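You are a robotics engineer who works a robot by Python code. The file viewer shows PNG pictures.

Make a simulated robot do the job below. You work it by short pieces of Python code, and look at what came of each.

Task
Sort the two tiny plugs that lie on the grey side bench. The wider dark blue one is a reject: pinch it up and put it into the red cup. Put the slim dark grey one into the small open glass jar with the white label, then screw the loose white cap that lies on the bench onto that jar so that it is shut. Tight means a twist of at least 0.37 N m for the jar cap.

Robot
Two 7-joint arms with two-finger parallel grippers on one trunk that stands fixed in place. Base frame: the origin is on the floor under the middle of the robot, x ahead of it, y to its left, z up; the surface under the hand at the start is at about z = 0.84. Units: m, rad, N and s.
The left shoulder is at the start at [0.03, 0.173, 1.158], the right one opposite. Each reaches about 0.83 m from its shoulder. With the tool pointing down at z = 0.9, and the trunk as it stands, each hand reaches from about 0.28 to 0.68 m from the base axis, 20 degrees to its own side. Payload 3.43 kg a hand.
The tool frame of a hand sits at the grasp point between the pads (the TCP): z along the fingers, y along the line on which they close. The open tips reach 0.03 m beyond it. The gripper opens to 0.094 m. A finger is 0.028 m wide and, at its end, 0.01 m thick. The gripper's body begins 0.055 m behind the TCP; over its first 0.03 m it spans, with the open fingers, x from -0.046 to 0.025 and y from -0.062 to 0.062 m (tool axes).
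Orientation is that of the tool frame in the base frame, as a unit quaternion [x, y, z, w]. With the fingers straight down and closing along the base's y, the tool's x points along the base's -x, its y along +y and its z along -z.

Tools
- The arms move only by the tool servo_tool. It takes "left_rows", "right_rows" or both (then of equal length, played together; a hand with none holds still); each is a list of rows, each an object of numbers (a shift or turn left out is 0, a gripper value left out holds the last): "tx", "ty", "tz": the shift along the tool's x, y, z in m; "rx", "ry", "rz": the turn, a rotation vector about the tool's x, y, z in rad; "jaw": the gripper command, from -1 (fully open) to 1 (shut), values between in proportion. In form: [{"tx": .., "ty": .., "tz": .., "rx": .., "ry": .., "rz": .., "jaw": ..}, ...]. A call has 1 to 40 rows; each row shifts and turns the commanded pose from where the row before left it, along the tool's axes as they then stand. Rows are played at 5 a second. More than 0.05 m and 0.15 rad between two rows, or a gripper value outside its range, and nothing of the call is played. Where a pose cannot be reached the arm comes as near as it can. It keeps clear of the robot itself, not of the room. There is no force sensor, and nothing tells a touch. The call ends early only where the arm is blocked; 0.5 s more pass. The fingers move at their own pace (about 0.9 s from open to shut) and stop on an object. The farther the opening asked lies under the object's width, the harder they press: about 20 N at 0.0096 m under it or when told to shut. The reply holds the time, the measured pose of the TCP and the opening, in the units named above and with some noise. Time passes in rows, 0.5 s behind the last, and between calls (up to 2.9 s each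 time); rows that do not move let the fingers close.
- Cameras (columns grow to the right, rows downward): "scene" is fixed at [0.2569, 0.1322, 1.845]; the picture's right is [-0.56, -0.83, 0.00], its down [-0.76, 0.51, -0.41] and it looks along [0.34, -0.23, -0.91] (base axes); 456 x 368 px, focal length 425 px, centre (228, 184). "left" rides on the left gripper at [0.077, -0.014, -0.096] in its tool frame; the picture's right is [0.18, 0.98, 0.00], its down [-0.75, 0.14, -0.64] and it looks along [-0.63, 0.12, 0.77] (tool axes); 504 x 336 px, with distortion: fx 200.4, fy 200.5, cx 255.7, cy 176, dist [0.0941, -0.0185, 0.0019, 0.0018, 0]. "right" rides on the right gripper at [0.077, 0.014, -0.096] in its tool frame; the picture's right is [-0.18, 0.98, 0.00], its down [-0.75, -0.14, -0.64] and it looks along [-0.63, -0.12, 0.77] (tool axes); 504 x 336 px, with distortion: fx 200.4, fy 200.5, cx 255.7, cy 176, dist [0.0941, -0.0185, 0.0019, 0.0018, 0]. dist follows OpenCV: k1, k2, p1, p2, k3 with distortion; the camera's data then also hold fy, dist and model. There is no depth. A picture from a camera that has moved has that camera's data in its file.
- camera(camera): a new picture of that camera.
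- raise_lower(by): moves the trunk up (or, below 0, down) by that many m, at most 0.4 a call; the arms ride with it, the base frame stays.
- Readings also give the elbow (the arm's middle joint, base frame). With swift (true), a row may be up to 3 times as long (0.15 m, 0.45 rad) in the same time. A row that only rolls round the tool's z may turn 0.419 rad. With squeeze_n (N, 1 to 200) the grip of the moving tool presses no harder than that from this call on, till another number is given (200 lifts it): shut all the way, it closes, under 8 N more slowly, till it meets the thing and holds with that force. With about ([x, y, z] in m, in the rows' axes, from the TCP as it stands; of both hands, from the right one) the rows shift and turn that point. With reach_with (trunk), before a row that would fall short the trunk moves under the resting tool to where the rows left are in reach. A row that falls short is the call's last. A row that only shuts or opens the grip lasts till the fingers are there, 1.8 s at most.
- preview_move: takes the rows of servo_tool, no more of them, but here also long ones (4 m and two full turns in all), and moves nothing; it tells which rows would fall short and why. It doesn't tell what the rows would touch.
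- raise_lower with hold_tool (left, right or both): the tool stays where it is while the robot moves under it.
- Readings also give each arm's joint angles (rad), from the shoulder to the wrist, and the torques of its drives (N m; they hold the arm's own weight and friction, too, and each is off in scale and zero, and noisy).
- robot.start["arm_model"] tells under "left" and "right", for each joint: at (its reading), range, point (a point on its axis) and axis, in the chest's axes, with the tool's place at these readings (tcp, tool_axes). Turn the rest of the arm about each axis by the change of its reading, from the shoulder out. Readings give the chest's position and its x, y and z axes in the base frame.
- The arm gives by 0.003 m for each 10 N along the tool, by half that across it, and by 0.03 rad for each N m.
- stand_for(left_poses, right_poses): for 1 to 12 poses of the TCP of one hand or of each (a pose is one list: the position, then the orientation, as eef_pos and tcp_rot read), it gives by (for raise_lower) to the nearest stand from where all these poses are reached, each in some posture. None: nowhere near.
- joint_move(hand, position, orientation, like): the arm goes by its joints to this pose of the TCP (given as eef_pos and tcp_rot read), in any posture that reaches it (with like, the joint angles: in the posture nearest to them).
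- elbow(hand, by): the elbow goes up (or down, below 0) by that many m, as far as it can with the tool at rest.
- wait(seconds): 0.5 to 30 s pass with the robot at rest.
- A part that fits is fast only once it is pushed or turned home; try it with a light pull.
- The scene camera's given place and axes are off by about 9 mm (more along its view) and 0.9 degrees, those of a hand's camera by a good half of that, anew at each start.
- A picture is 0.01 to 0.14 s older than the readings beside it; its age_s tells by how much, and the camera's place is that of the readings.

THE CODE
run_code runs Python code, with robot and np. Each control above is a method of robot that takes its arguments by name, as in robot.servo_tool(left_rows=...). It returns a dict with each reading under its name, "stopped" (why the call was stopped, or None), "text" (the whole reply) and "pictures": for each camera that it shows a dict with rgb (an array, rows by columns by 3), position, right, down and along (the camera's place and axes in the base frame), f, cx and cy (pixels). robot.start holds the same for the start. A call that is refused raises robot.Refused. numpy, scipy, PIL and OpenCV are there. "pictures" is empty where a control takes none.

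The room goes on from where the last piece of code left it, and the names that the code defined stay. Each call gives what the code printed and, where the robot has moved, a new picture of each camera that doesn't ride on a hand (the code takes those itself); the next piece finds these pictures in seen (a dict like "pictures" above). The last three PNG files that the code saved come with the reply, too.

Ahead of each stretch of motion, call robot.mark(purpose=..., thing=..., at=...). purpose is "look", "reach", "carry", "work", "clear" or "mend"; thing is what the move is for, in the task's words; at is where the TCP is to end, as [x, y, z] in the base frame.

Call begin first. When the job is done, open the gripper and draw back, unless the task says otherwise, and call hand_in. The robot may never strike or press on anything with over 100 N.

Request:
begin()

```text
The code runs in /workdir/runs/start0.
time: 0.0
left_eef_pos: [0.4747, 0.1462, 1.2076]
left_tcp_rot: [0.0, 1.0, 0.001, 0.001]
left_finger_gap: 0.0941
left_joint angles: [-0.586, 0.45, -0.48, 1.449, -0.148, 1.34, 0.18]
left_joint torques: [-4.66, -13.8, -0.07, -3.69, 0.13, -0.09, -0.04]
left_elbow: [0.1788, 0.1916, 1.4447]
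right_eef_pos: [0.466, -0.2858, 1.178]
right_tcp_rot: [0.001, 1.0, 0.0, -0.001]
right_finger_gap: 0.0939
right_joint angles: [0.162, 0.337, 0.127, 1.497, -0.405, 1.316, 0.065]
right_joint torques: [-5.02, -11.78, 3.67, -5.9, 0.1, -0.11, 0.06]
right_elbow: [0.1702, -0.2911, 1.4285]
trunk travel left (down, up): [-0.275, 0.135]
chest position: [-0.0004, 0.0004, 1.1584]
chest axes: [[1.0, -0.0002, 0.0], [0.0002, 1.0, 0.0], [0.0, 0.0, 1.0]]
at 0 s; pictures: scene
```

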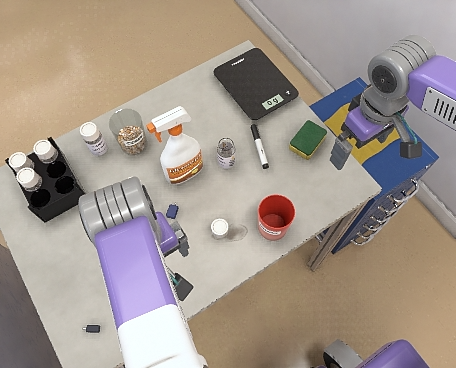

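```python
from PIL import Image
import cv2, json
print(robot.start.keys())
for k,v in robot.start.items():
    if k not in('pictures',): print(k, v)
def save(p,name,s=2):
    im=Image.fromarray(p['rgb']); im=im.resize((im.width*s,im.height*s),Image.LANCZOS); im.save(name)
P={}
for c in ['scene','left','right']:
    r=robot.camera(camera=c); p=r['pictures'][c]; P[c]=p
    print(c,{k:v for k,v in p.items() if k!='rgb'})
    save(p,c+'.png',3 if c=='scene' else 2)
```

```text
dict_keys(['stopped', 'text', 'time', 'left_eef_pos', 'left_tcp_rot', 'left_finger_gap', 'left_joint angles', 'left_joint torques', 'left_elbow', 'right_eef_pos', 'right_tcp_rot', 'right_finger_gap', 'right_joint angles', 'right_joint torques', 'right_elbow', 'trunk travel left (down, up)', 'chest position', 'chest axes', 'pictures', 'arm_model'])
stopped None
text time: 0.0
left_eef_pos: [0.4747, 0.1462, 1.2076]
left_tcp_rot: [0.0, 1.0, 0.001, 0.001]
left_finger_gap: 0.0941
left_joint angles: [-0.586, 0.45, -0.48, 1.449, -0.148, 1.34, 0.18]
left_joint torques: [-4.66, -13.8, -0.07, -3.69, 0.13, -0.09, -0.04]
left_elbow: [0.1788, 0.1916, 1.4447]
right_eef_pos: [0.466, -0.2858, 1.178]
right_tcp_rot: [0.001, 1.0, 0.0, -0.001]
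right_finger_gap: 0.0939
right_joint angles: [0.162, 0.337, 0.127, 1.497, -0.405, 1.316, 0.065]
right_joint torques: [-5.02, -11.78, 3.67, -5.9, 0.1, -0.11, 0.06]
right_elbow: [0.1702, -0.2911, 1.4285]
trunk travel left (down, up): [-0.275, 0.135]
chest position: [-0.0004, 0.0004, 1.1584]
chest axes: [[1.0, -0.0002, 0.0], [0.0002, 1.0, 0.0], [0.0, 0.0, 1.0]]
time 0.0
left_eef_pos [0.4747, 0.1462, 1.2076]
left_tcp_rot [0.0, 1.0, 0.001, 0.001]
left_finger_gap 0.0941
left_joint angles [-0.586, 0.45, -0.48, 1.449, -0.148, 1.34, 0.18]
left_joint torques [-4.66, -13.8, -0.07, -3.69, 0.13, -0.09, -0.04]
left_elbow [0.1788, 0.1916, 1.4447]
right_eef_pos [0.466, -0.2858, 1.178]
right_tcp_rot [0.001, 1.0, 0.0, -0.001]
right_finger_gap 0.0939
right_joint angles [0.162, 0.337, 0.127, 1.497, -0.405, 1.316, 0.065]
right_joint torques [-5.02, -11.78, 3.67, -5.9, 0.1, -0.11, 0.06]
right_elbow [0.1702, -0.2911, 1.4285]
trunk travel left (down, up) [-0.275, 0.135]
chest position [-0.0004, 0.0004, 1.1584]
chest axes [[1.0, -0.0002, 0.0], [0.0002, 1.0, 0.0], [0.0, 0.0, 1.0]]
arm_model {'left': {'at': [-0.58608, 0.45029, -0.48066, 1.44827, -0.14783, 1.34041, 0.17942], 'range': [[-2.25147, 2.25147], [-1.46608, 2.05949], [-2.56563, 2.56563], [0.03491, 2.56563], [-2.86234, 2.86234], [-2.00713, 2.00713], [-3.00197, 3.00197]], 'point': [[0.03, 0.1192, -0.1485], [0.03, 0.1734, 0.0], [0.0651, 0.1814, 0.0898], [0.1796, 0.1935, 0.2871], [0.2796, 0.1807, 0.2997], [0.4735, 0.1455, 0.2537], [0.4736, 0.1455, 0.1837]], 'axis': [[0.0, 0.3429, 0.9394], [0.5531, 0.7826, -0.2857], [-0.3626, -0.0827, -0.9283], [0.1435, 0.9792, -0.1432], [-0.9583, 0.1737, 0.2272], [0.1784, 0.984, 0.0002], [-0.0011, 0.0, 1.0]], 'slides': [False, False, False, False, False, False, False], 'tcp': [0.4738, 0.1455, 0.0487], 'tool_axes':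 [[-1.0, 0.0, -0.0011], [0.0, 1.0, 0.0], [0.0011, 0.0, -1.0]]}, 'right': {'at': [0.16162, 0.33772, 0.12758, 1.49714, -0.40527, 1.31545, 0.06545], 'range': [[-2.25147, 2.25147], [-1.46608, 2.05949], [-2.56563, 2.56563], [0.03491, 2.56563], [-2.86234, 2.86234], [-2.00713, 2.00713], [-3.00197, 3.00197]], 'point': [[0.03, -0.1192, -0.1485], [0.03, -0.1734, 0.0], [0.0616, -0.2096, 0.084], [0.1689, -0.2907, 0.2686], [0.27, -0.2983, 0.2761], [0.4654, -0.2859, 0.225], [0.4654, -0.2859, 0.155]], 'axis': [[0.0, 0.3429, -0.9394], [0.1609, 0.9271, 0.3384], [0.327, -0.3736, 0.868], [0.0411, 0.9233, 0.3819], [0.9657, 0.0615, -0.2525], [-0.0634, 0.998, 0.0005], [0.0, 0.0005, -1.0]], 'slides': [False, False, False, False, False, False, False], 'tcp': [0.4654, -0.2858, 0.02], 'tool_axes': [[-1.0, 0.0019, 0.0], [0.0019, 1.0, 0.0005], [0.0, 0.0005, -1.0]]}}
scene {'position': array([0.2569, 0.1322, 1.845 ]), 'right': array([-0.5555, -0.8315,  0.    ]), 'down': array([-0.7577,  0.5062, -0.412 ]), 'along': array([ 0.3426, -0.2289, -0.9112]), 'f': 425.4, 'cx': 228.0, 'cy': 184.0, 'age_s': 0.027}
left {'position': array([0.3961, 0.1324, 1.3031]), 'right': array([-0.184 ,  0.9829, -0.0012]), 'down': array([0.7525, 0.1417, 0.6432]), 'along': array([ 0.6323,  0.1173, -0.7657]), 'f': 200.4, 'cx': 255.7, 'cy': 176.0, 'fy': 200.5, 'dist': array([ 0.0941, -0.0185,  0.0019,  0.0018,  0.    ]), 'model': 'radial', 'age_s': 0.043}
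right {'position': array([ 0.3883, -0.2718,  1.2744]), 'right': array([1.862e-01, 9.825e-01, 3.000e-04]), 'down': array([ 0.7531, -0.1429,  0.6423]), 'along': array([ 0.6311, -0.1194, -0.7664]), 'f': 200.4, 'cx': 255.7, 'cy': 176.0, 'fy': 200.5, 'dist': array([ 0.0941, -0.0185,  0.0019,  0.0018,  0.    ]), 'model': 'radial', 'age_s': 0.023}
at 0 s; pictures: scene.png, left.png, right.png
```

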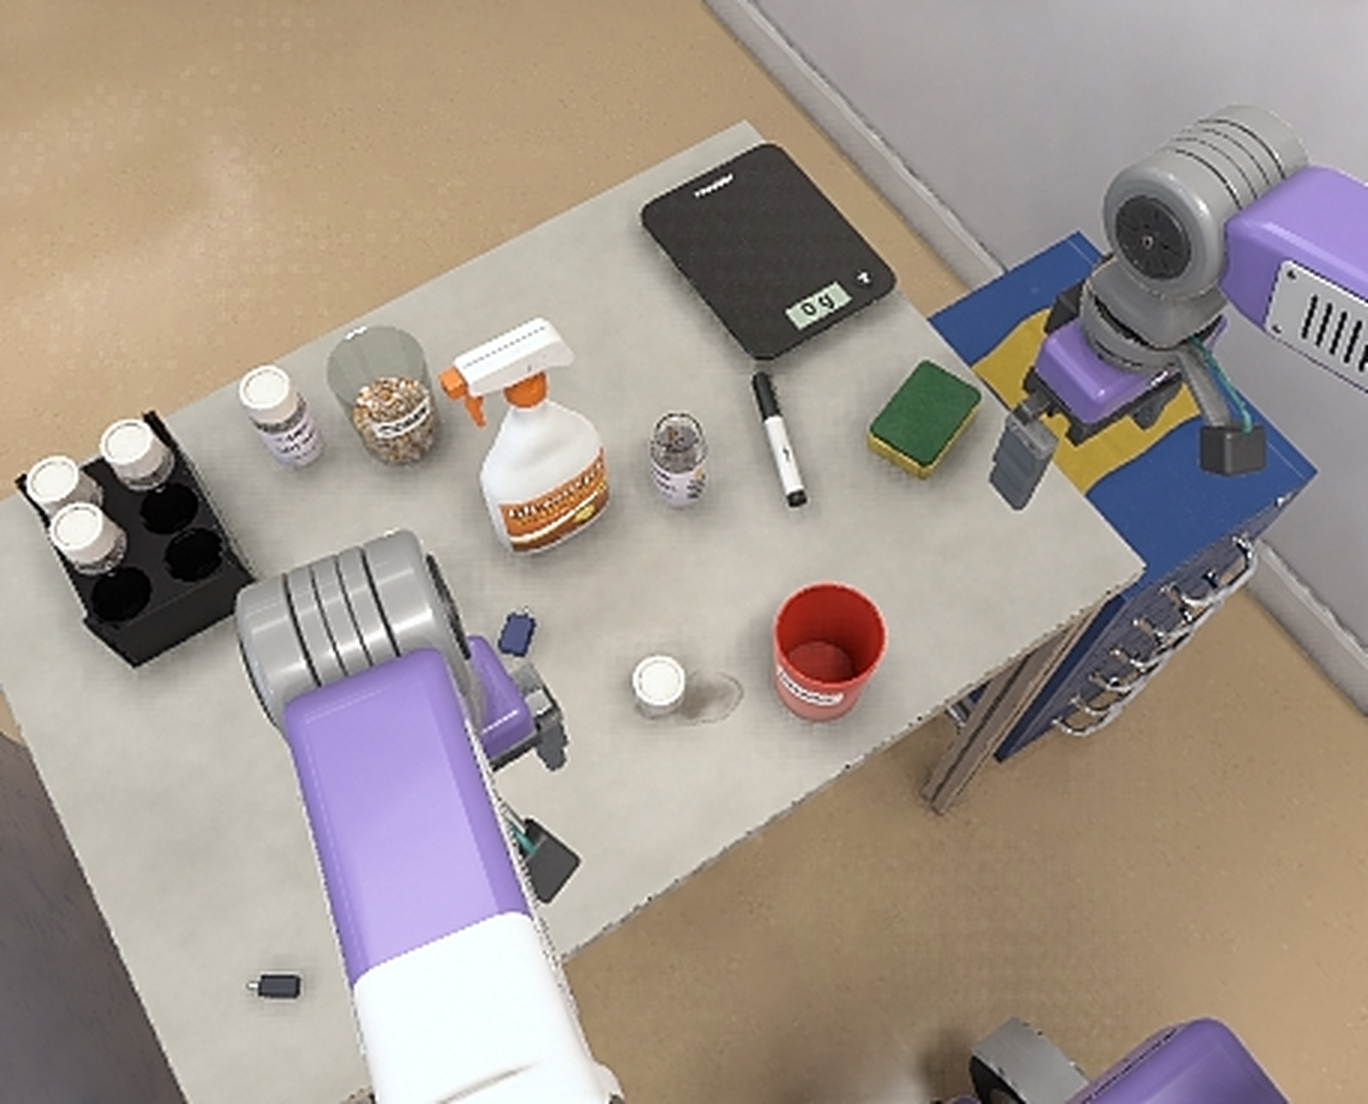

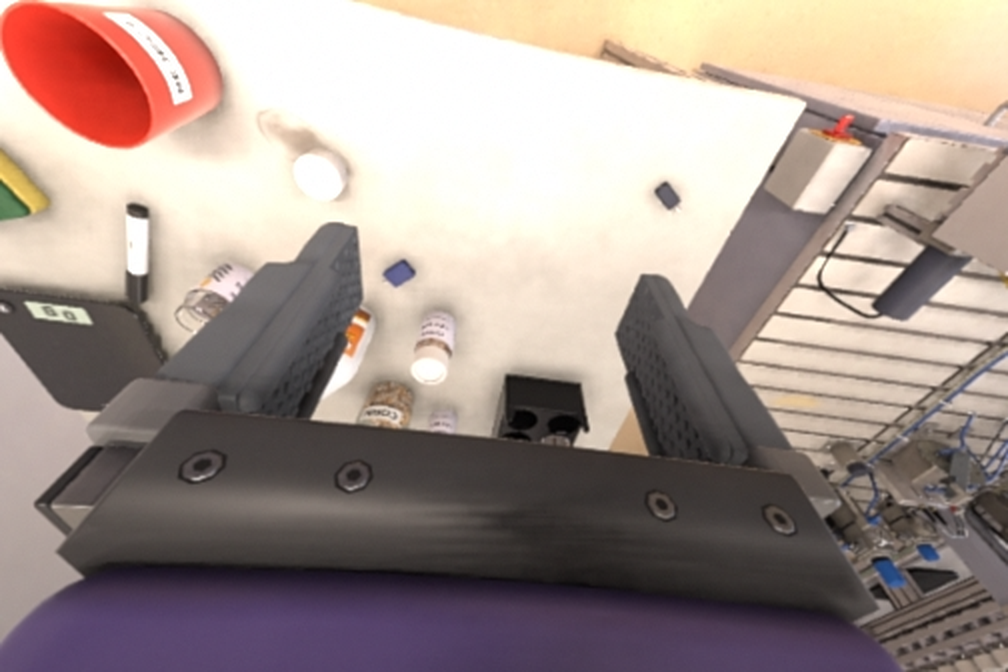

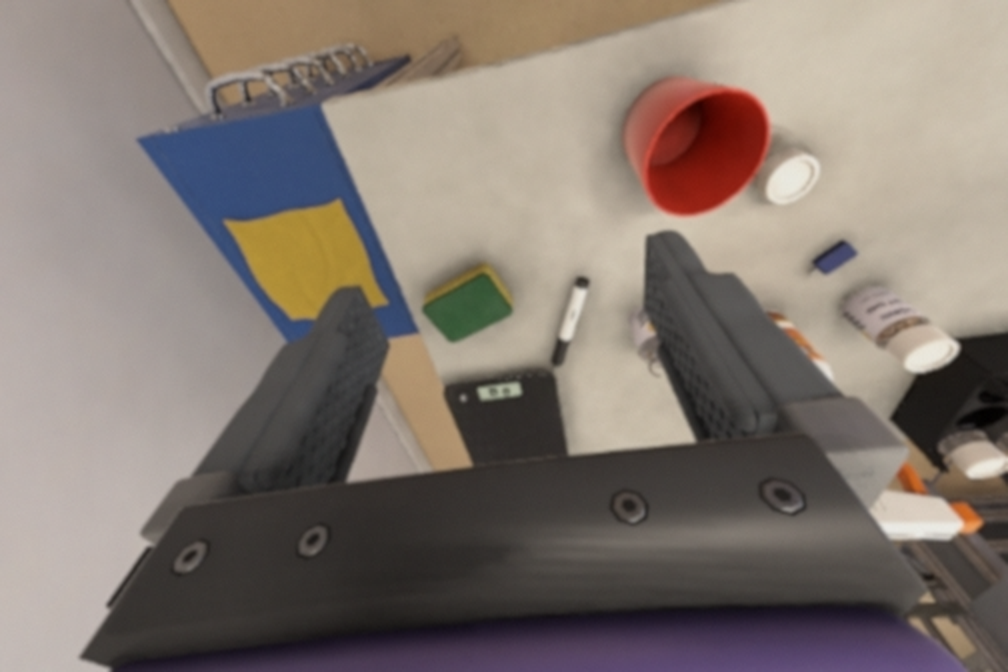

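```python
from scipy.spatial.transform import Rotation as Rot
def ray(p,u,v):
    if 'dist' in p:
        K=np.array([[p['f'],0,p['cx']],[0,p['fy'],p['cy']],[0,0,1]])
        x,y=cv2.undistortPointsIter(np.array([[[u,v]]],float),K,np.array(p['dist']),None,None,(3,100,1e-9))[0,0]
    else: x,y=(u-p['cx'])/p['f'],(v-p['cy'])/p['f']
    d=np.array(p['right'])*x+np.array(p['down'])*y+np.array(p['along'])
    return np.array(p['position']),d/np.linalg.norm(d)
def onz(p,u,v,z):
    o,d=ray(p,u,v); return o+d*(z-o[2])/d[2]
def proj(p,X):
    X=np.atleast_2d(X)-p['position']
    c=np.stack([X@p['right'],X@p['down'],X@p['along']],1)
    if 'dist' in p:
        K=np.array([[p['f'],0,p['cx']],[0,p['fy'],p['cy']],[0,0,1]])
        return cv2.projectPoints(c,np.zeros(3),np.zeros(3),K,np.array(p['dist']))[0][:,0]
    return np.stack([c[:,0]/c[:,2]*p['f']+p['cx'],c[:,1]/c[:,2]*p['f']+p['cy']],1)
def tri(*obs):
    A=np.zeros((3,3));b=np.zeros(3);R=[]
    for p,u,v in obs:
        o,d=ray(p,u,v);M=np.eye(3)-np.outer(d,d);A+=M;b+=M@o;R.append((o,M))
    X=np.linalg.solve(A,b)
    return X.round(4),[round(float(np.linalg.norm(M@(X-o))),4) for o,M in R]
def crop(p,u,v,w,h,s,name=None):
    u0=int(round(u-w/2));v0=int(round(v-h/2))
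    im=Image.fromarray(p['rgb']).crop((u0,v0,u0+w,v0+h)).resize((w*s,h*s),Image.BICUBIC)
    if name: im.save(name)
    return im,(u0,v0)
S,L,R=P['scene'],P['left'],P['right']
print('blue',tri((S,517/3,633/3),(L,399/2,272/2),(R,835/2,257/2)))
print('grey',tri((S,279/3,986/3),(L,667/2,195/2)))
print('cap top',tri((S,658/3,680/3),(L,318/2,177/2),(R,793/2,178/2)))
print('cup rim',tri((S,830/3,634/3),(L,77/2,73/2),(R,706/2,150/2)))
print('marker end',tri((S,796/3,499/3),(L,138/2,209/2),(R,582/2,282/2)))
print('jar top',tri((S,678/3,441/3),(L,203/2,310/2)))
print('hidden jar top',tri((L,429/2,370/2),(R,932/2,353/2)))
for n,(u,v) in dict(blue=(517,633),grey=(279,986),cap=(658,690),jarbase=(679,482),cup=(820,680)).items(): print(n,onz(S,u/3,v/3,0.84))
ims=[crop(S,u,v,60,60,8)[0] for u,v in [(172,211),(93,329),(220,228),(226,152),(275,216),(130,130)]]
W=Image.new('RGB',(1440,960))
for i,im in enumerate(ims): W.paste(im,((i%3)*480,(i//3)*480))
W.save('crops.png')
ims=[crop(p,u,v,60,60,8)[0] for p,u,v in [(L,200,136),(L,333,97),(L,160,88),(L,105,148),(R,417,128),(R,395,88)]]
W=Image.new('RGB',(1440,960))
for i,im in enumerate(ims): W.paste(im,((i%3)*480,(i//3)*480))
W.save('crops2.png')
```

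```text
blue (array([0.6596, 0.0376, 0.8521]), [0.0128, 0.0061, 0.0079])
grey (array([0.5126, 0.3285, 0.8466]), [0.0074, 0.0074])
cap top (array([ 0.5563, -0.036 ,  0.8673]), [0.0137, 0.0071, 0.0069])
cup rim (array([ 0.4883, -0.1487,  0.9526]), [0.012, 0.007, 0.0051])
marker end (array([ 0.6342, -0.2304,  0.8542]), [0.016, 0.0084, 0.0091])
jar top (array([ 0.6857, -0.1391,  0.9468]), [0.0083, 0.0083])
hidden jar top (array([0.7434, 0.094 , 0.9397]), [0.0002, 0.0002])
blue [0.65060183 0.0378876  0.84      ]
grey [0.50660803 0.33019614 0.84      ]
cap [ 0.54289953 -0.03312422  0.84      ]
jarbase [ 0.69384288 -0.15440149  0.84      ]
cup [ 0.47573343 -0.14923467  0.84      ]
at 0 s; pictures: crops.png, crops2.png
```

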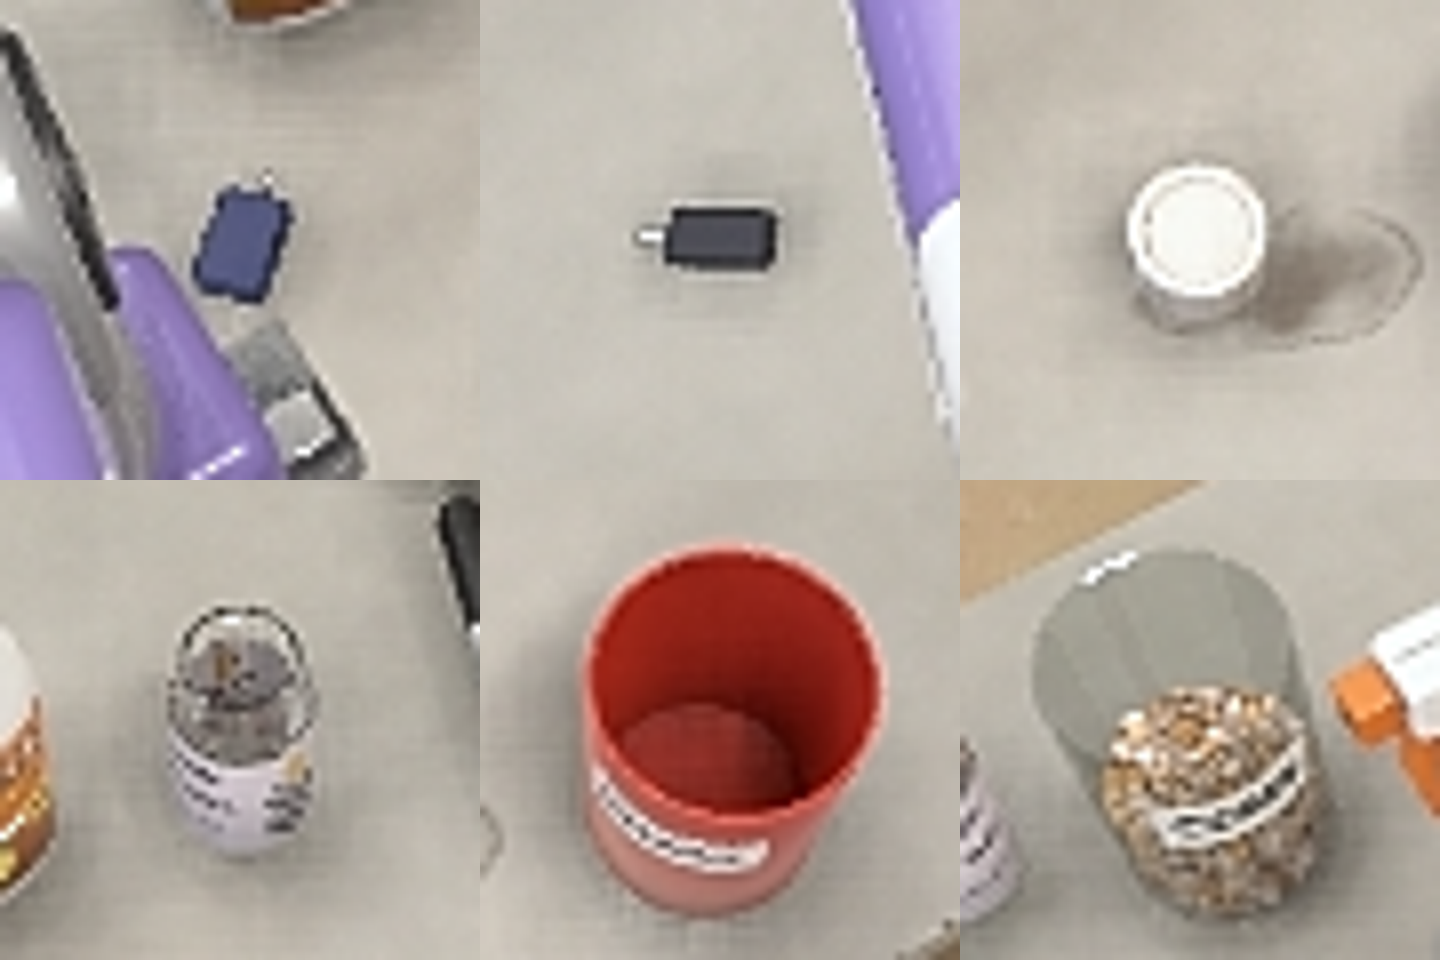

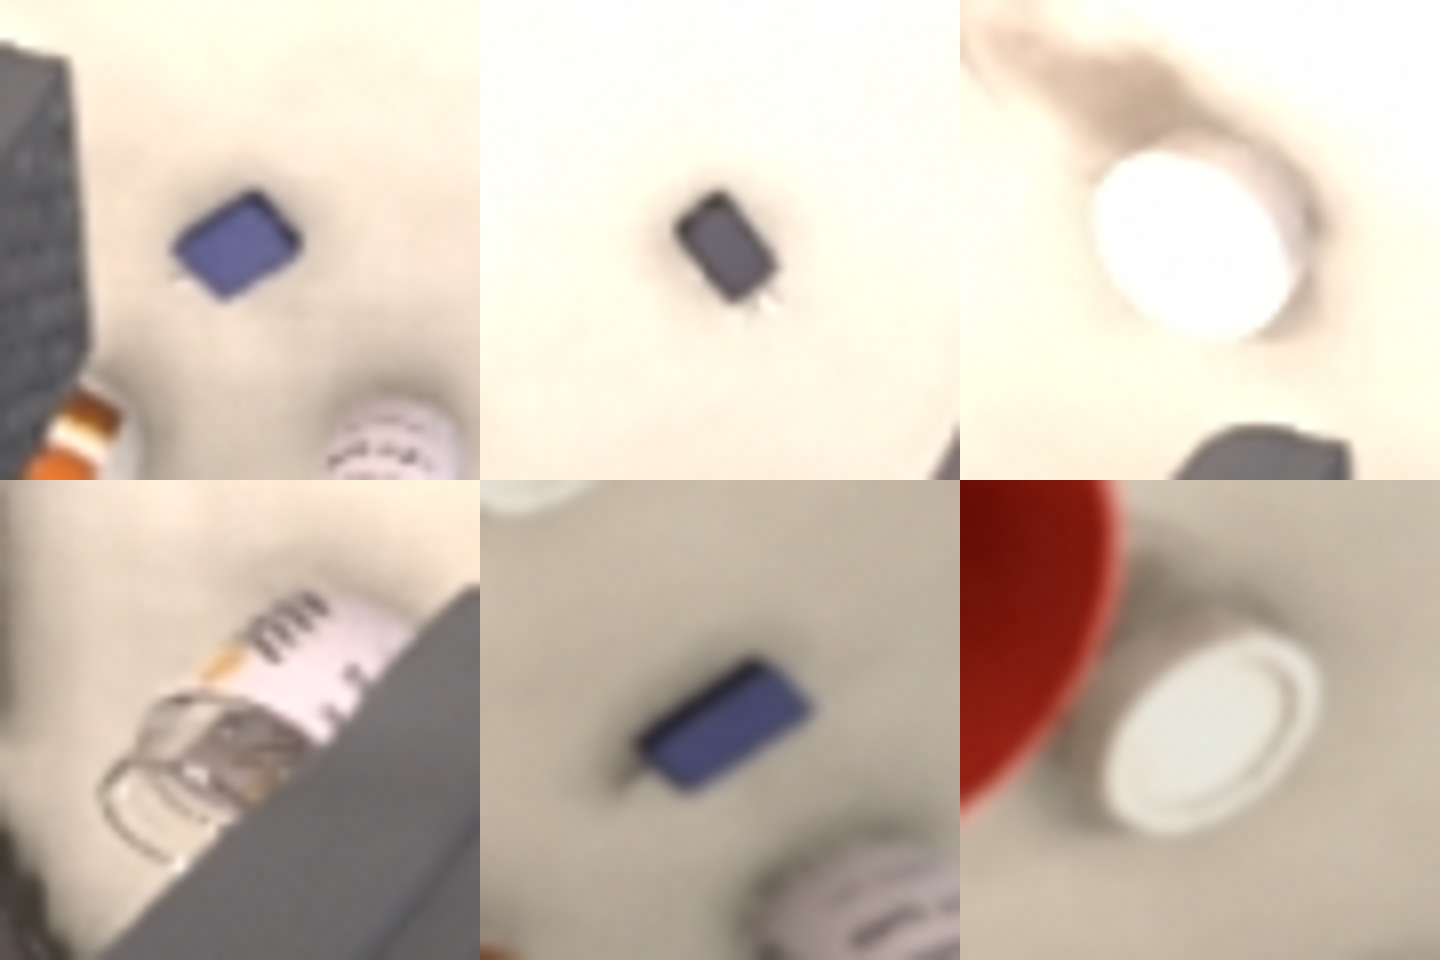

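```python
AM=robot.start['arm_model']
def fk(h,q,all=False):
    m=AM[h]; Rm=np.eye(3); t=np.zeros(3); pts=[];axs=[]
    for i in range(7):
        a=np.array(m['axis'][i]);a=a/np.linalg.norm(a); p=np.array(m['point'][i])
        pts.append(Rm@p+t); axs.append(Rm@a)
        Ri=Rot.from_rotvec(a*(q[i]-m['at'][i])).as_matrix()
        t=t+Rm@(p-Ri@p); Rm=Rm@Ri
    T=Rm@np.array(m['tcp'])+t; A=Rm@np.array(m['tool_axes']).T
    return (T,A,np.array(pts),np.array(axs)) if all else (T,A)
for h in ['left','right']:
    best=0
    for q4 in np.linspace(0.035,1,30):
        q=np.array(AM[h]['at']);q[3]=q4
        T,A,pts,ax=fk(h,q,True); d=np.linalg.norm(pts[5]-pts[1]); 
        if d>best: best=d;bq=q4
    print(h,best,bq)
Z=0.84
def g(u,v,z=Z): return onz(S,u/3,v/3,z).round(3)
print('spray base',g(515,553),g(560,545),g(605,510))
print('spray head',[g(*a,1.05) for a in [(445,380),(545,320),(572,360)]])
print('sponge',[g(*a,0.87) for a in [(868,433),(923,362),(980,392),(925,464)]])
print('marker',g(762,375,.85),g(796,505,.85))
print('scale',[g(*a,0.855) for a in [(642,212),(768,143),(897,282),(762,360)]])
print('bench corners',g(745,121),g(1143,570),g(565,960),g(185,1100),g(0,690))
print('blue',g(517+0,633),g(508,655),g(524,612))
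print('grey',g(300,986),g(258,986),g(248,986))
print('jar',[ (z,onz(S,226.2,143.8,z).round(3)) for z in (0.92,0.93,0.94,0.95)])
print('LR only: blue',tri((L,399/2,272/2),(R,836/2,258/2)),'cap',tri((L,318/2,177/2),(R,793/2,178/2)),'marker',tri((L,138/2,209/2),(R,582/2,282/2)),'cup',tri((L,77/2,73/2),(R,706/2,150/2)))
```

```text
left 0.6240198408248181 0.2346551724137931
right 0.6240669274810118 0.2346551724137931
spray base [0.715 0.002 0.84 ] [ 0.7   -0.035  0.84 ] [ 0.707 -0.085  0.84 ]
spray head [array([7.67e-01, 1.00e-03, 1.05e+00]), array([ 0.771, -0.087,  1.05 ]), array([ 0.73 , -0.085,  1.05 ])]
sponge [array([ 0.629, -0.31 ,  0.87 ]), array([ 0.66 , -0.396,  0.87 ]), array([ 0.607, -0.418,  0.87 ]), array([ 0.577, -0.333,  0.87 ])]
marker [ 0.739 -0.275  0.85 ] [ 0.614 -0.224  0.85 ]
scale [array([ 0.952, -0.283,  0.855]), array([ 0.954, -0.434,  0.855]), array([ 0.75 , -0.438,  0.855]), array([ 0.75 , -0.283,  0.855])]
bench corners [ 1.001 -0.44   0.84 ] [ 0.402 -0.439  0.84 ] [0.404 0.142 0.84 ] [0.473 0.422 0.84 ] [0.844 0.418 0.84 ]
blue [0.651 0.038 0.84 ] [0.638 0.054 0.84 ] [0.664 0.023 0.84 ]
grey [0.498 0.317 0.84 ] [0.515 0.343 0.84 ] [0.52 0.35 0.84]
jar [(0.92, array([ 0.699, -0.158,  0.92 ])), (0.93, array([ 0.694, -0.154,  0.93 ])), (0.94, array([ 0.689, -0.151,  0.94 ])), (0.95, array([ 0.684, -0.148,  0.95 ]))]
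LR only: blue (array([0.6692, 0.0386, 0.8498]), [0.0015, 0.0015]) cap (array([ 0.5637, -0.037 ,  0.8672]), [0.0002, 0.0002]) marker (array([ 0.6463, -0.2343,  0.8491]), [0.0002, 0.0002]) cup (array([ 0.494 , -0.1503,  0.9539]), [0.001, 0.001])
at 0 s; pictures: none, as the robot has not moved
```

```python
from PIL import ImageDraw
def pose(r,h): return np.array(r[h+'_eef_pos']),Rot.from_quat(r[h+'_tcp_rot']).as_matrix()
def shot(c):
    r=robot.camera(camera=c); p=r['pictures'][c]
    p['r']={k:v for k,v in r.items() if k not in('pictures','text')}
    return p
def overlay(p,pts,name,s=3,box=None,col=(255,0,0)):
    im=Image.fromarray(p['rgb']); u0=v0=0
    if box: im=im.crop(box);u0,v0=box[:2]
    im=im.resize((im.width*s,im.height*s),Image.BICUBIC); d=ImageDraw.Draw(im)
    if len(pts):
      for u,v in proj(p,np.array(pts)):
        x=(u-u0+.5)*s;y=(v-v0+.5)*s; d.ellipse([x-2,y-2,x+2,y+2],fill=col)
    im.save(name); return im
for h in ['left','right']:
    p=shot(h); T,A=pose(p['r'],h)
    print(h,A.T@(p['position']-T),A.T@p['right'],A.T@p['down'],A.T@p['along'])
    pts=[T+A@np.array([x,y*s,z]) for x in(-.014,.014) for y,z in[(.047,.03),(.057,.03),(.047,0),(.047,-.02)] for s in(1,-1)]
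    overlay(p,pts,h+'.png',4,(80,80,420,260))
```

```text
Traceback (most recent call last):
  File "code4", line 17, in <module>
    p=shot(h); T,A=pose(p['r'],h)
                   ~~~~^^^^^^^^^^
  File "code4", line 3, in pose
    def pose(r,h): return np.array(r[h+'_eef_pos']),Rot.from_quat(r[h+'_tcp_rot']).as_matrix()
                                   ~^^^^^^^^^^^^^^
KeyError: 'left_eef_pos'
at 0 s; pictures: none, as the robot has not moved
```

```python
r=robot.camera(camera='left'); print(r.keys(), r['text'])
LAST=robot.start
def shot(c):
    r=robot.camera(camera=c); p=r['pictures'][c]
    p['r']={k:v for k,v in LAST.items() if k not in('pictures','text','arm_model')}
    return p
for h in ['left','right']:
    p=shot(h); T,A=pose(p['r'],h)
    print(h,p['position'],A.T@(p['position']-T),A.T@p['right'],A.T@p['down'],A.T@p['along'])
    pts=[T+A@np.array([x,y*s,z]) for x in(-.014,.014) for y,z in[(.047,.03),(.057,.03),(.047,0),(.047,-.02)] for s in(1,-1)]
    overlay(p,pts,h+'.png',4,(80,80,420,260))
```

```text
dict_keys(['stopped', 'text', 'taken', 'pictures']) taken
left [0.3961 0.1324 1.3031] [ 0.07840882 -0.01360882 -0.09568442] [0.184004   0.982896   0.00279779] [-0.75378461  0.14298461 -0.64140903] [-0.6307671   0.1157671   0.76719613]
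right [ 0.3883 -0.2718  1.2744] [ 0.07792049  0.01384438 -0.09624438] [-1.84233659e-01  9.82870434e-01 -6.70433659e-04] [-0.75209819 -0.1413948  -0.6438052 ] [-0.63286907 -0.11813603  0.76513603]
at 0 s; pictures: left.png, right.png
```

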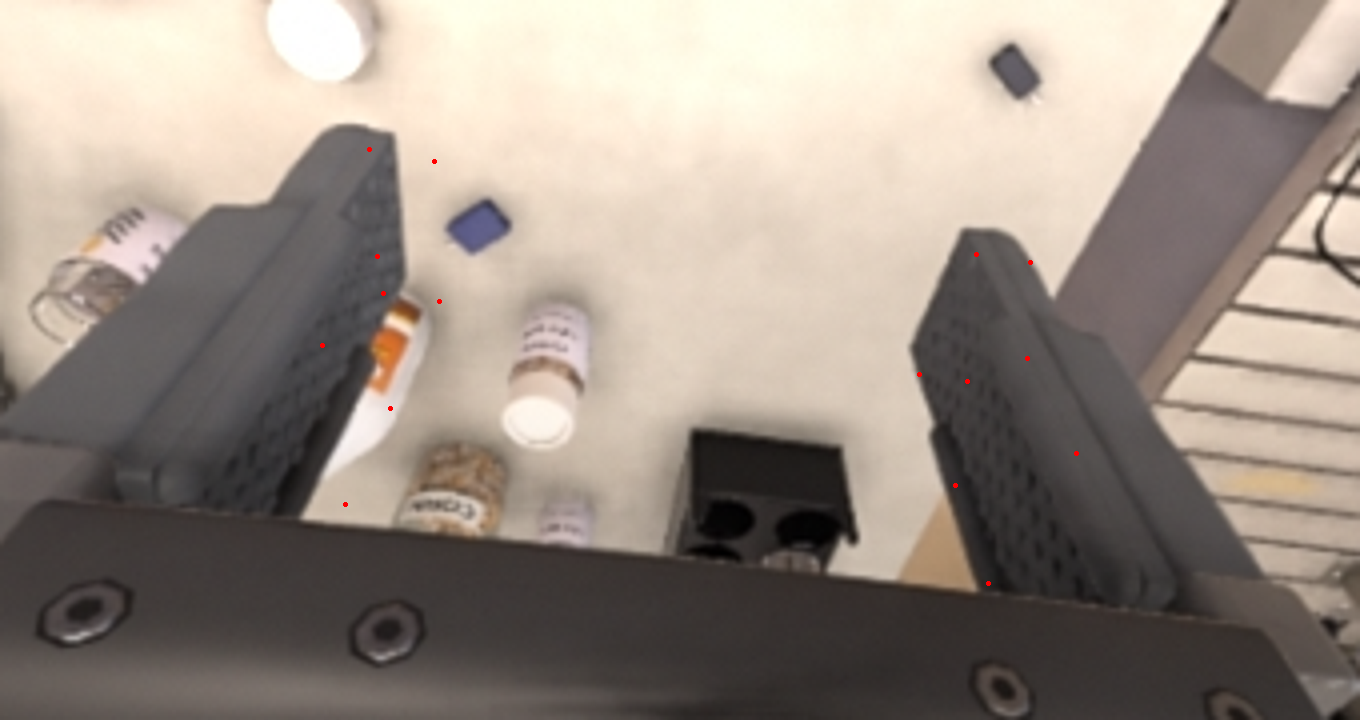

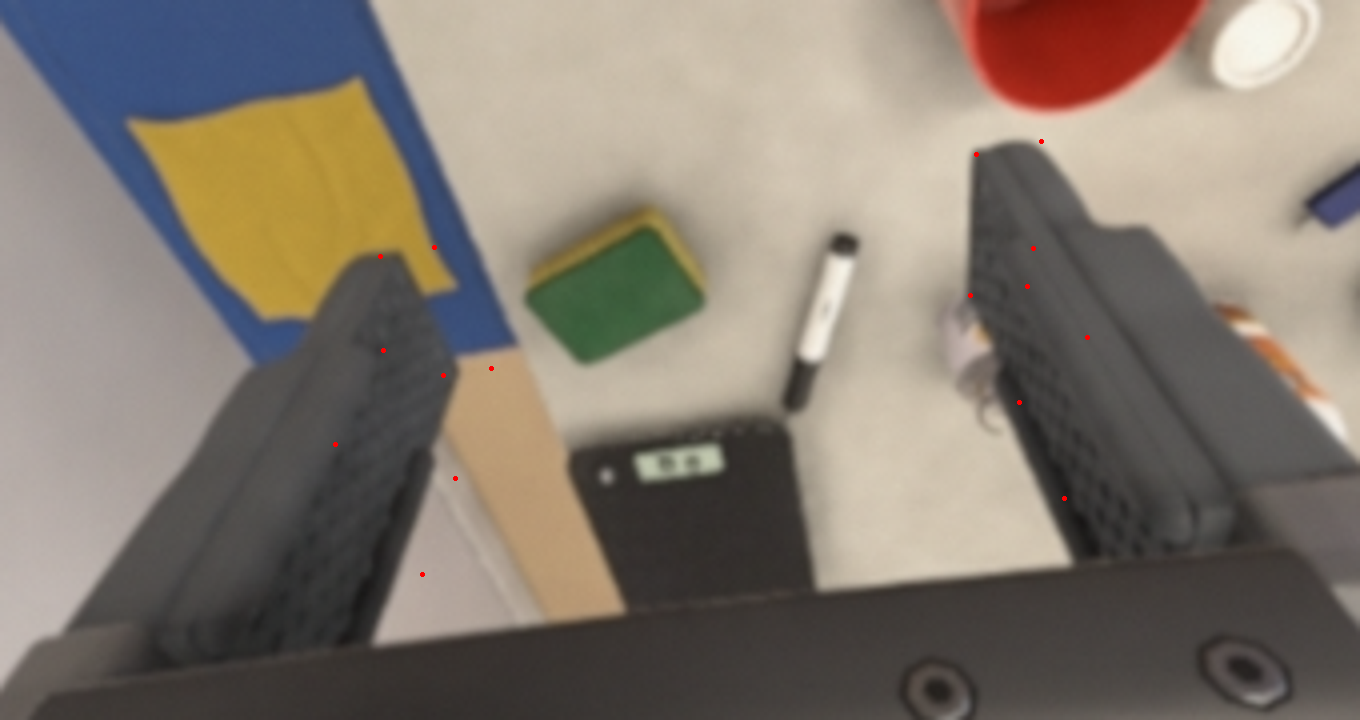

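```python
from scipy.optimize import least_squares
def toolplane(p,h,u,v,ax,val):
    T,A=pose(p['r'],h);o,d=ray(p,u,v);o=A.T@(o-T);d=A.T@d
    return (o+d*(val-o[ax])/d[ax]).round(4)
L0=shot('left');R0=shot('right');S0=shot('scene')
def c4(x,y): return 80+x/4-.5,80+y/4-.5
print('left');
for a in [(394,133),(330,128),(272,203),(213,207),(0,430),(964,230),(1015,238),(1056,320),(1103,338),(1262,575)]: print(a,toolplane(L0,'left',*c4(*a),0,0.014))
for a in [(406,272),(911,348)]: print('far',toolplane(L0,'left',*c4(*a),0,-0.014))
print('right')
for a in [(401,252),(352,258),(295,352),(245,372),(974,152),(1040,147),(1093,223),(1150,228),(1360,460)]: print(a,toolplane(R0,'right',*c4(*a),0,0.014))
for a in [(459,371),(970,293)]: print('far',toolplane(R0,'right',*c4(*a),0,-0.014))
print('blue',[onz(L,170+x/8-.5,106+y/8-.5,0.849).round(4) for x,y in [(175,248),(250,197),(296,246),(226,300)]])
print('grey',[onz(L,303+(x-480)/8-.5,67+y/8-.5,0.847).round(4) for x,y in [(680,232),(722,198),(778,265),(737,303),(772,308)]])
def circfit(pts):
    pts=np.array(pts)[:,:2];f=lambda a:np.linalg.norm(pts-a[:2],axis=1)-a[2]
    s=least_squares(f,[*pts.mean(0),.02]);return s.x.round(4),np.abs(s.fun).max().round(4)
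print('cup',circfit([onz(R,x/2-.5,y/2-.5,.954) for x,y in [(645,170),(660,205),(690,216),(740,195),(770,140),(762,100),(730,87),(690,97),(658,130)]]))
print('cap',circfit([onz(R,365+(x-960)/8-.5,58+(y-480)/8-.5,.867) for x,y in [(1103,765),(1125,818),(1170,833),(1250,805),(1310,730),(1318,680),(1280,635),(1230,635),(1140,690)]]))
def ori(psi,lean,roll=0):
    # heading psi(deg), lean from straight down toward the heading (deg), roll about tool z
    A0=np.diag([-1.,1,-1])
    return Rot.from_euler('z',psi,degrees=True).as_matrix()@Rot.from_euler('y',-lean,degrees=True).as_matrix()@A0@Rot.from_euler('z',roll,degrees=True).as_matrix()
def ik(h,T,A,q0,cz=1.1584,w=1e-3):
    rg=np.array(AM[h]['range']);T=np.array(T)-[0,0,cz]
    def f(q):
        t,a=fk(h,q);return np.r_[t-T,0.2*Rot.from_matrix(a@A.T).as_rotvec(),w*(q-q0)]
    s=least_squares(f,np.clip(q0,rg[:,0]+.031,rg[:,1]-.031),bounds=(rg[:,0]+.03,rg[:,1]-.03));return s.x,np.linalg.norm(s.fun[:6])
rng=np.random.default_rng(0)
for psi in (35,55):
    A=ori(psi,78,180);T=np.array([0.705,-0.15,0.88])-0.012*A[:,2]
    print(psi,A.round(2).tolist())
    for i in range(14):
        rg=np.array(AM['right']['range']);q0=np.array(AM['right']['at']);q0[4:]=rng.uniform(rg[4:,0],rg[4:,1])
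        q,e=ik('right',T,A,q0)
        if e<2e-3: print(q.round(2),round(e,4),(fk('right',q,True)[2][3]+[0,0,1.158]).round(3))
```

```text
left
(394, 133) [ 0.014  -0.0554  0.0374]
(330, 128) [ 0.014  -0.0646  0.0348]
(272, 203) [ 0.014  -0.0635  0.0089]
(213, 207) [ 0.014  -0.0695  0.0054]
(0, 430) [ 0.014  -0.0683 -0.0384]
(964, 230) [0.014  0.047  0.0387]
(1015, 238) [0.014  0.0568 0.0388]
(1056, 320) [0.014  0.0555 0.012 ]
(1103, 338) [0.014  0.0621 0.0088]
(1262, 575) [ 0.014   0.0625 -0.0363]
far [-0.014  -0.0552  0.0379]
far [-0.014   0.0471  0.0389]
right
(401, 252) [ 0.014  -0.0534  0.0305]
(352, 258) [ 0.014  -0.0628  0.0312]
(295, 352) [ 0.014  -0.0621  0.0033]
(245, 372) [ 0.014  -0.0686 -0.0001]
(974, 152) [0.014  0.0468 0.0309]
(1040, 147) [0.014  0.0563 0.0284]
(1093, 223) [0.014  0.0558 0.0038]
(1150, 228) [0.014  0.0615 0.0004]
(1360, 460) [ 0.014   0.0618 -0.0423]
far [-0.014  -0.0539  0.0308]
far [-0.014   0.0471  0.0308]
blue [array([0.6734, 0.0189, 0.849 ]), array([0.651 , 0.0417, 0.849 ]), array([0.6653, 0.0559, 0.849 ]), array([0.6893, 0.0344, 0.849 ])]
grey [array([0.5182, 0.3138, 0.847 ]), array([0.5082, 0.3209, 0.847 ]), array([0.5221, 0.3437, 0.847 ]), array([0.5336, 0.3374, 0.847 ]), array([0.5334, 0.3475, 0.847 ])]
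cup (array([ 0.4973, -0.1507,  0.0418]), np.float64(0.0014))
cap (array([ 0.5642, -0.0382,  0.022 ]), np.float64(0.0011))
35 [[0.17, 0.57, 0.8], [0.12, -0.82, 0.56], [0.98, 0.0, -0.21]]
[ 0.05  1.44 -0.52  1.13 -0.86 -1.09 -2.61] 0.0 [ 0.352 -0.211  1.157]
[0.54 1.4  0.38 1.13 1.64 0.61 0.28] 0.0 [ 0.315 -0.325  1.125]
[ 0.03  1.45 -0.57  1.13 -0.83 -1.11 -2.59] 0.0 [ 0.353 -0.204  1.156]
[0.63 1.45 0.56 1.13 1.48 0.5  0.28] 0.0 [ 0.303 -0.341  1.107]
[ 0.85  1.7   1.13  1.13 -2.83 -0.21 -2.21] 0.0 [ 0.264 -0.358  1.03 ]
[ 0.39  1.37  0.1   1.13 -1.29 -0.77 -2.82] 0.0 [ 0.33  -0.296  1.146]
[ 0.85  1.7   1.13  1.13 -2.83 -0.21 -2.21] 0.0 [ 0.264 -0.358  1.03 ]
[ 0.19  1.38 -0.25  1.13  2.09  0.96  0.43] 0.0 [ 0.345 -0.249  1.159]
[ 0.    1.47 -0.63  1.13 -0.79 -1.14 -2.56] 0.0 [ 0.354 -0.195  1.154]
[0.54 1.41 0.4  1.13 1.63 0.6  0.28] 0.0 [ 0.314 -0.327  1.124]
[ 0.89  1.8   1.3   1.13 -0.43  0.22  1.51] 0.0 [ 0.253 -0.351  1.004]
[ 0.3   1.37 -0.05  1.13 -1.18 -0.86 -2.78] 0.0 [ 0.338 -0.276  1.154]
55 [[0.12, 0.82, 0.56], [0.17, -0.57, 0.8], [0.98, 0.0, -0.21]]
[0.46 1.63 0.35 0.49 0.89 1.   1.02] 0.0001 [ 0.322 -0.28   1.065]
[ 0.34  1.61 -0.15  0.49  1.41  1.12  0.96] 0.0001 [ 0.33  -0.263  1.073]
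[ 0.19  2.   -2.26  0.49 -2.83  1.42  1.32] 0.0 [ 0.322 -0.215  1.022]
[ 0.4   1.61  0.09  0.49 -1.98 -1.06 -2.16] 0.0001 [ 0.326 -0.272  1.07 ]
[ 0.28  1.63 -0.41  0.49 -1.46 -1.19 -2.18] 0.0 [ 0.333 -0.253  1.074]
[ 0.62  1.8   1.36  0.49  2.83 -0.93 -1.82] 0.0 [ 0.305 -0.289  1.03 ]
[ 0.26  1.64 -0.52  0.49 -1.36 -1.22 -2.17] 0.0001 [ 0.334 -0.248  1.073]
[0.5  1.64 0.5  0.49 0.71 0.98 1.06] 0.0001 [ 0.319 -0.284  1.061]
[ 0.45  1.62  0.29  0.49 -2.19 -1.02 -2.13] 0.0001 [ 0.323 -0.278  1.066]
[0.51 1.65 0.58 0.49 0.62 0.96 1.08] 0.0 [ 0.317 -0.285  1.058]
[0.59 1.73 1.02 0.49 0.1  0.92 1.21] 0.0001 [ 0.31  -0.29   1.043]
[ 0.29  1.63 -0.38  0.49  1.64  1.18  0.96] 0.0001 [ 0.333 -0.254  1.074]
[0.54 1.67 0.7  0.49 0.48 0.95 1.11] 0.0001 [ 0.315 -0.288  1.054]
at 0 s; pictures: none, as the robot has not moved
```

```python
for a in [(185,410),(792,475),(58,551),(875,608),(80,575),(862,618),(88,430),(838,500),(35,503)]: print('L',a,toolplane(L0,'left',a[0]/2-.25,a[1]/2-.25,0,0.025))
for a in [(185,507),(808,433),(82,657),(925,590),(900,445),(142,530)]: print('R',a,toolplane(R0,'right',a[0]/2-.25,a[1]/2-.25,0,0.025))
ims=[crop(L0,215,170,70,70,8)[0],crop(R0,450,165,70,70,8)[0],crop(S0,365,130,100,100,6)[0]]
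W=Image.new('RGB',(1720,600))
for i,im in enumerate(ims): W.paste(im,(i*560,0))
W.save('crops.png')
```

```text
L (185, 410) [ 0.025  -0.052  -0.0543]
L (792, 475) [ 0.025   0.046  -0.0529]
L (58, 551) [ 0.025  -0.0524 -0.0739]
L (875, 608) [ 0.025   0.0457 -0.0728]
L (80, 575) [ 0.025  -0.0488 -0.0761]
L (862, 618) [ 0.025   0.0428 -0.0743]
L (88, 430) [ 0.025  -0.0604 -0.059 ]
L (838, 500) [ 0.025   0.0517 -0.0567]
L (35, 503) [ 0.025  -0.0582 -0.069 ]
R (185, 507) [ 0.025  -0.0505 -0.0594]
R (808, 433) [ 0.025   0.0458 -0.0587]
R (82, 657) [ 0.025  -0.0504 -0.0787]
R (925, 590) [ 0.025   0.0458 -0.0781]
R (900, 445) [ 0.025   0.0546 -0.0617]
R (142, 530) [ 0.025  -0.0555 -0.0625]
at 0 s; pictures: crops.png
```

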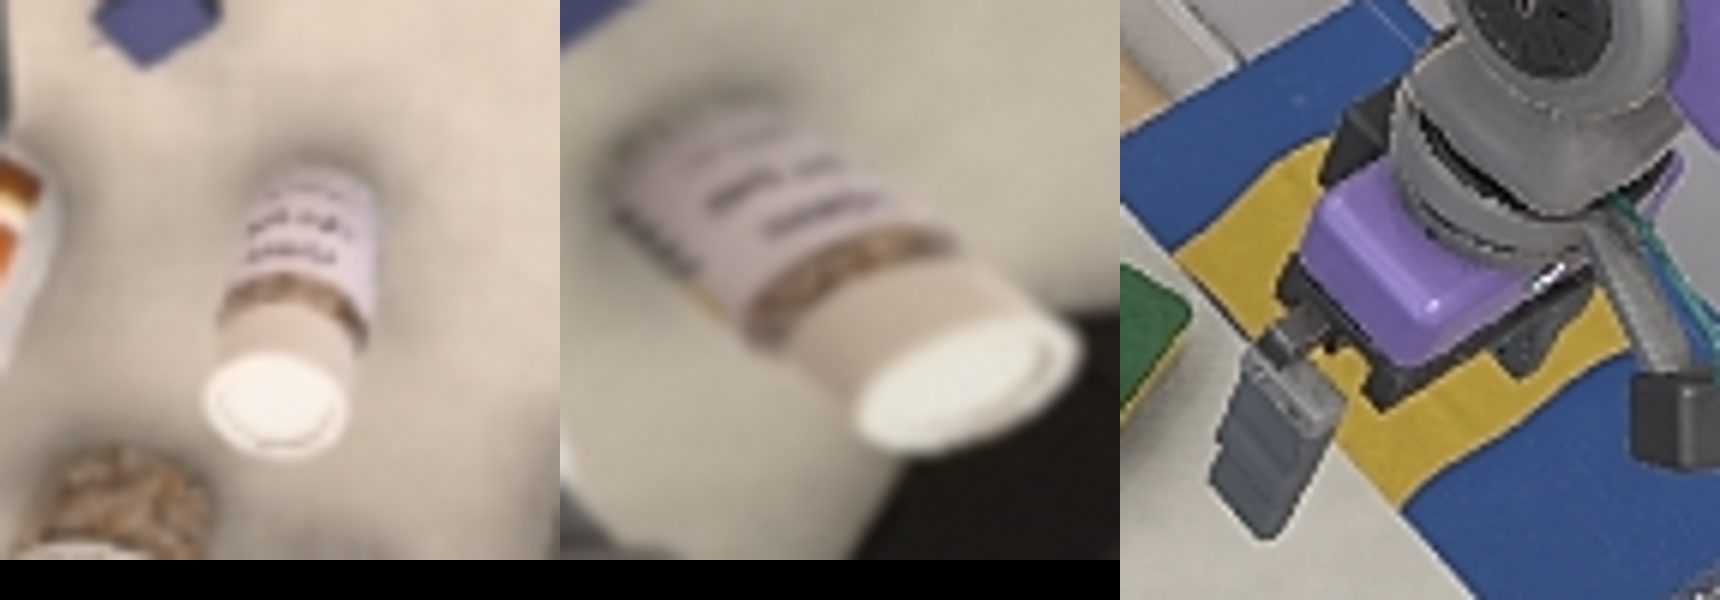

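```python
from scipy.spatial.transform import Slerp
from scipy.interpolate import PchipInterpolator, CubicSpline
def fkr(r,h):
    T,A=fk(h,r[h+'_joint angles']);C=np.array(r['chest axes']).T
    return np.array(r['chest position'])+C@T,C@A
CMD={h:pose(LAST,h) for h in('left','right')}
JAW={'left':-1.,'right':-1.}
def jawof(g): return float(np.clip(1-2*g/0.094,-1,1))
def ease(n,k=0.25):
    t=np.linspace(0,1,2001);v=np.minimum(1,np.minimum(t,1-t)/k+0.08);s=np.r_[0,np.cumsum((v[1:]+v[:-1])/2)];s/=s[-1]
    return np.interp(np.arange(1,n+1)/n,t,s)
def curve(h,ctrl,Aend,rot=(0,1),Amid=None):
    """Bezier from the commanded pose over ctrl points; gives dense poses"""
    T0,A0=CMD[h];C=np.array([T0]+[np.array(c,float) for c in ctrl]);t=np.linspace(0,1,401)
    from math import comb
    n=len(C)-1;X=sum(comb(n,i)*((1-t)**(n-i)*t**i)[:,None]*C[i] for i in range(n+1))
    d=np.r_[0,np.cumsum(np.linalg.norm(np.diff(X,axis=0),axis=1))]
    u=d/d[-1] if d[-1]>1e-6 else t
    w=np.clip((u-rot[0])/(rot[1]-rot[0]),0,1)
    if rot!=(0,1): w=0.5*w+0.5*w*w*(3-2*w)
    if callable(Aend): Rs=Rot.from_matrix(np.array([Aend(x) for x in w]))
    else: Rs=Slerp([0,1],Rot.from_matrix(np.array([A0,Aend])))(w)
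    return X,Rs
def sample(cv,n=None,v=0.04,w=0.125):
    X,Rs=cv;dl=np.linalg.norm(np.diff(X,axis=0),axis=1)/v;da=(Rs[:-1].inv()*Rs[1:]).magnitude()/w
    c=np.r_[0,np.cumsum(np.maximum(np.hypot(dl,da*0.5),da)+1e-9)]
    need=max(2,int(np.ceil(c[-1]*1.28)))
    n=max(n or 0,need);s=ease(n)*c[-1];idx=np.interp(s,c,np.arange(len(c)))
    sl=Slerp(np.arange(len(c)),Rs)
    return [(np.array([np.interp(i,np.arange(len(c)),X[:,k]) for k in range(3)]),sl(min(i,len(c)-1)).as_matrix()) for i in idx]
def torows(h,poses,jaw=None,jr=(0,1)):
    T,A=CMD[h];rows=[];n=len(poses)
    for i,(t,a) in enumerate(poses):
        d=A.T@(t-T);r=Rot.from_matrix(A.T@a).as_rotvec()
        row=dict(zip(['tx','ty','tz','rx','ry','rz'],map(float,np.r_[d,r])))
        if jaw is not None and (i+1)/n>jr[0]:
            f=np.clip(((i+1)/n-jr[0])/(jr[1]-jr[0]),0,1);row['jaw']=float(JAW[h]+(jaw-JAW[h])*f)
        rows.append(row);T,A=t,a
    return rows
LOG=[]
def report(r,hs=('left','right')):
    print('t',r['time'],'stopped',r['stopped'],'chest z',r['chest position'][2])
    for h in hs:
        T,A=pose(r,h);print(h,T,'err mm',((T-CMD[h][0])*1e3).round(1),'rot err',Rot.from_matrix(CMD[h][1].T@A).as_rotvec().round(3),'gap',r[h+'_finger_gap'],'\n  q',r[h+'_joint angles'],'tau',r[h+'_joint torques'])
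def play(plans,**kw):
    """plans: hand -> (poses, rows)"""
    global LAST
    args={h+'_rows':rows for h,(ps,rows) in plans.items()}
    r=robot.servo_tool(**args,**kw);LAST=r;LOG.append(r)
    for h,(ps,rows) in plans.items():
        if ps: CMD[h]=ps[-1]
        for row in rows:
            if 'jaw' in row: JAW[h]=row['jaw']
    report(r,tuple(plans));return r
def prev(plans):
    r=robot.preview_move(**{h+'_rows':rows for h,(ps,rows) in plans.items()});print(r['text']);return r
Ab=ori(-46,16);Pb=np.array([0.670,0.038,0.846])
Tpre=Pb-Ab[:,2]*(0.03+0.10)
ps=sample(curve('left',[Tpre-Ab[:,2]*0.10+[-0.02,0,0],Tpre],Ab));rows=torows('left',ps,jawof(0.055))
print(len(rows));pl={'left':(ps,rows)}
prev({'left':(ps,rows+[{'tz':0.1}])})
```

```text
11
every row is in reach
at 0 s; pictures: scene
```

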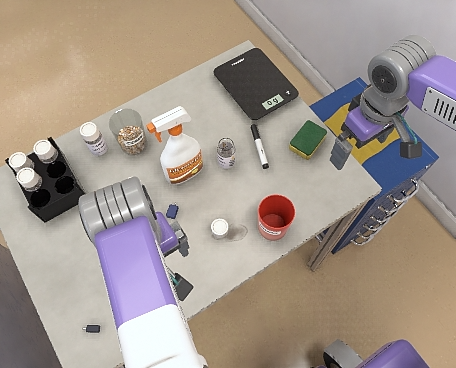

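```python
robot.mark(purpose='reach',thing='wider dark blue plug',at=[float(x) for x in Tpre])
r=play(pl)
L1=shot('left');R1=shot('right');S1=shot('scene')
save(L1,'left.png');save(R1,'right.png');save(S1,'scene.png',2)
print(fkr(r,'left')[0])
```

```text
t 2.7 stopped None chest z 1.1584
left [0.6445 0.0623 0.9691] err mm [-0.6 -1.5 -1.9] rot err [ 0.002  0.003 -0.002] gap 0.0552 
  q [-0.171, 1.129, -0.117, 0.983, -0.079, 0.866, -0.656] tau [-7.37, -26.24, 0.46, -3.44, 0.24, -0.32, 0.02]
[0.64366147 0.06336951 0.96999383]
at 3 s; pictures: scene, left.png, right.png, scene.png
```

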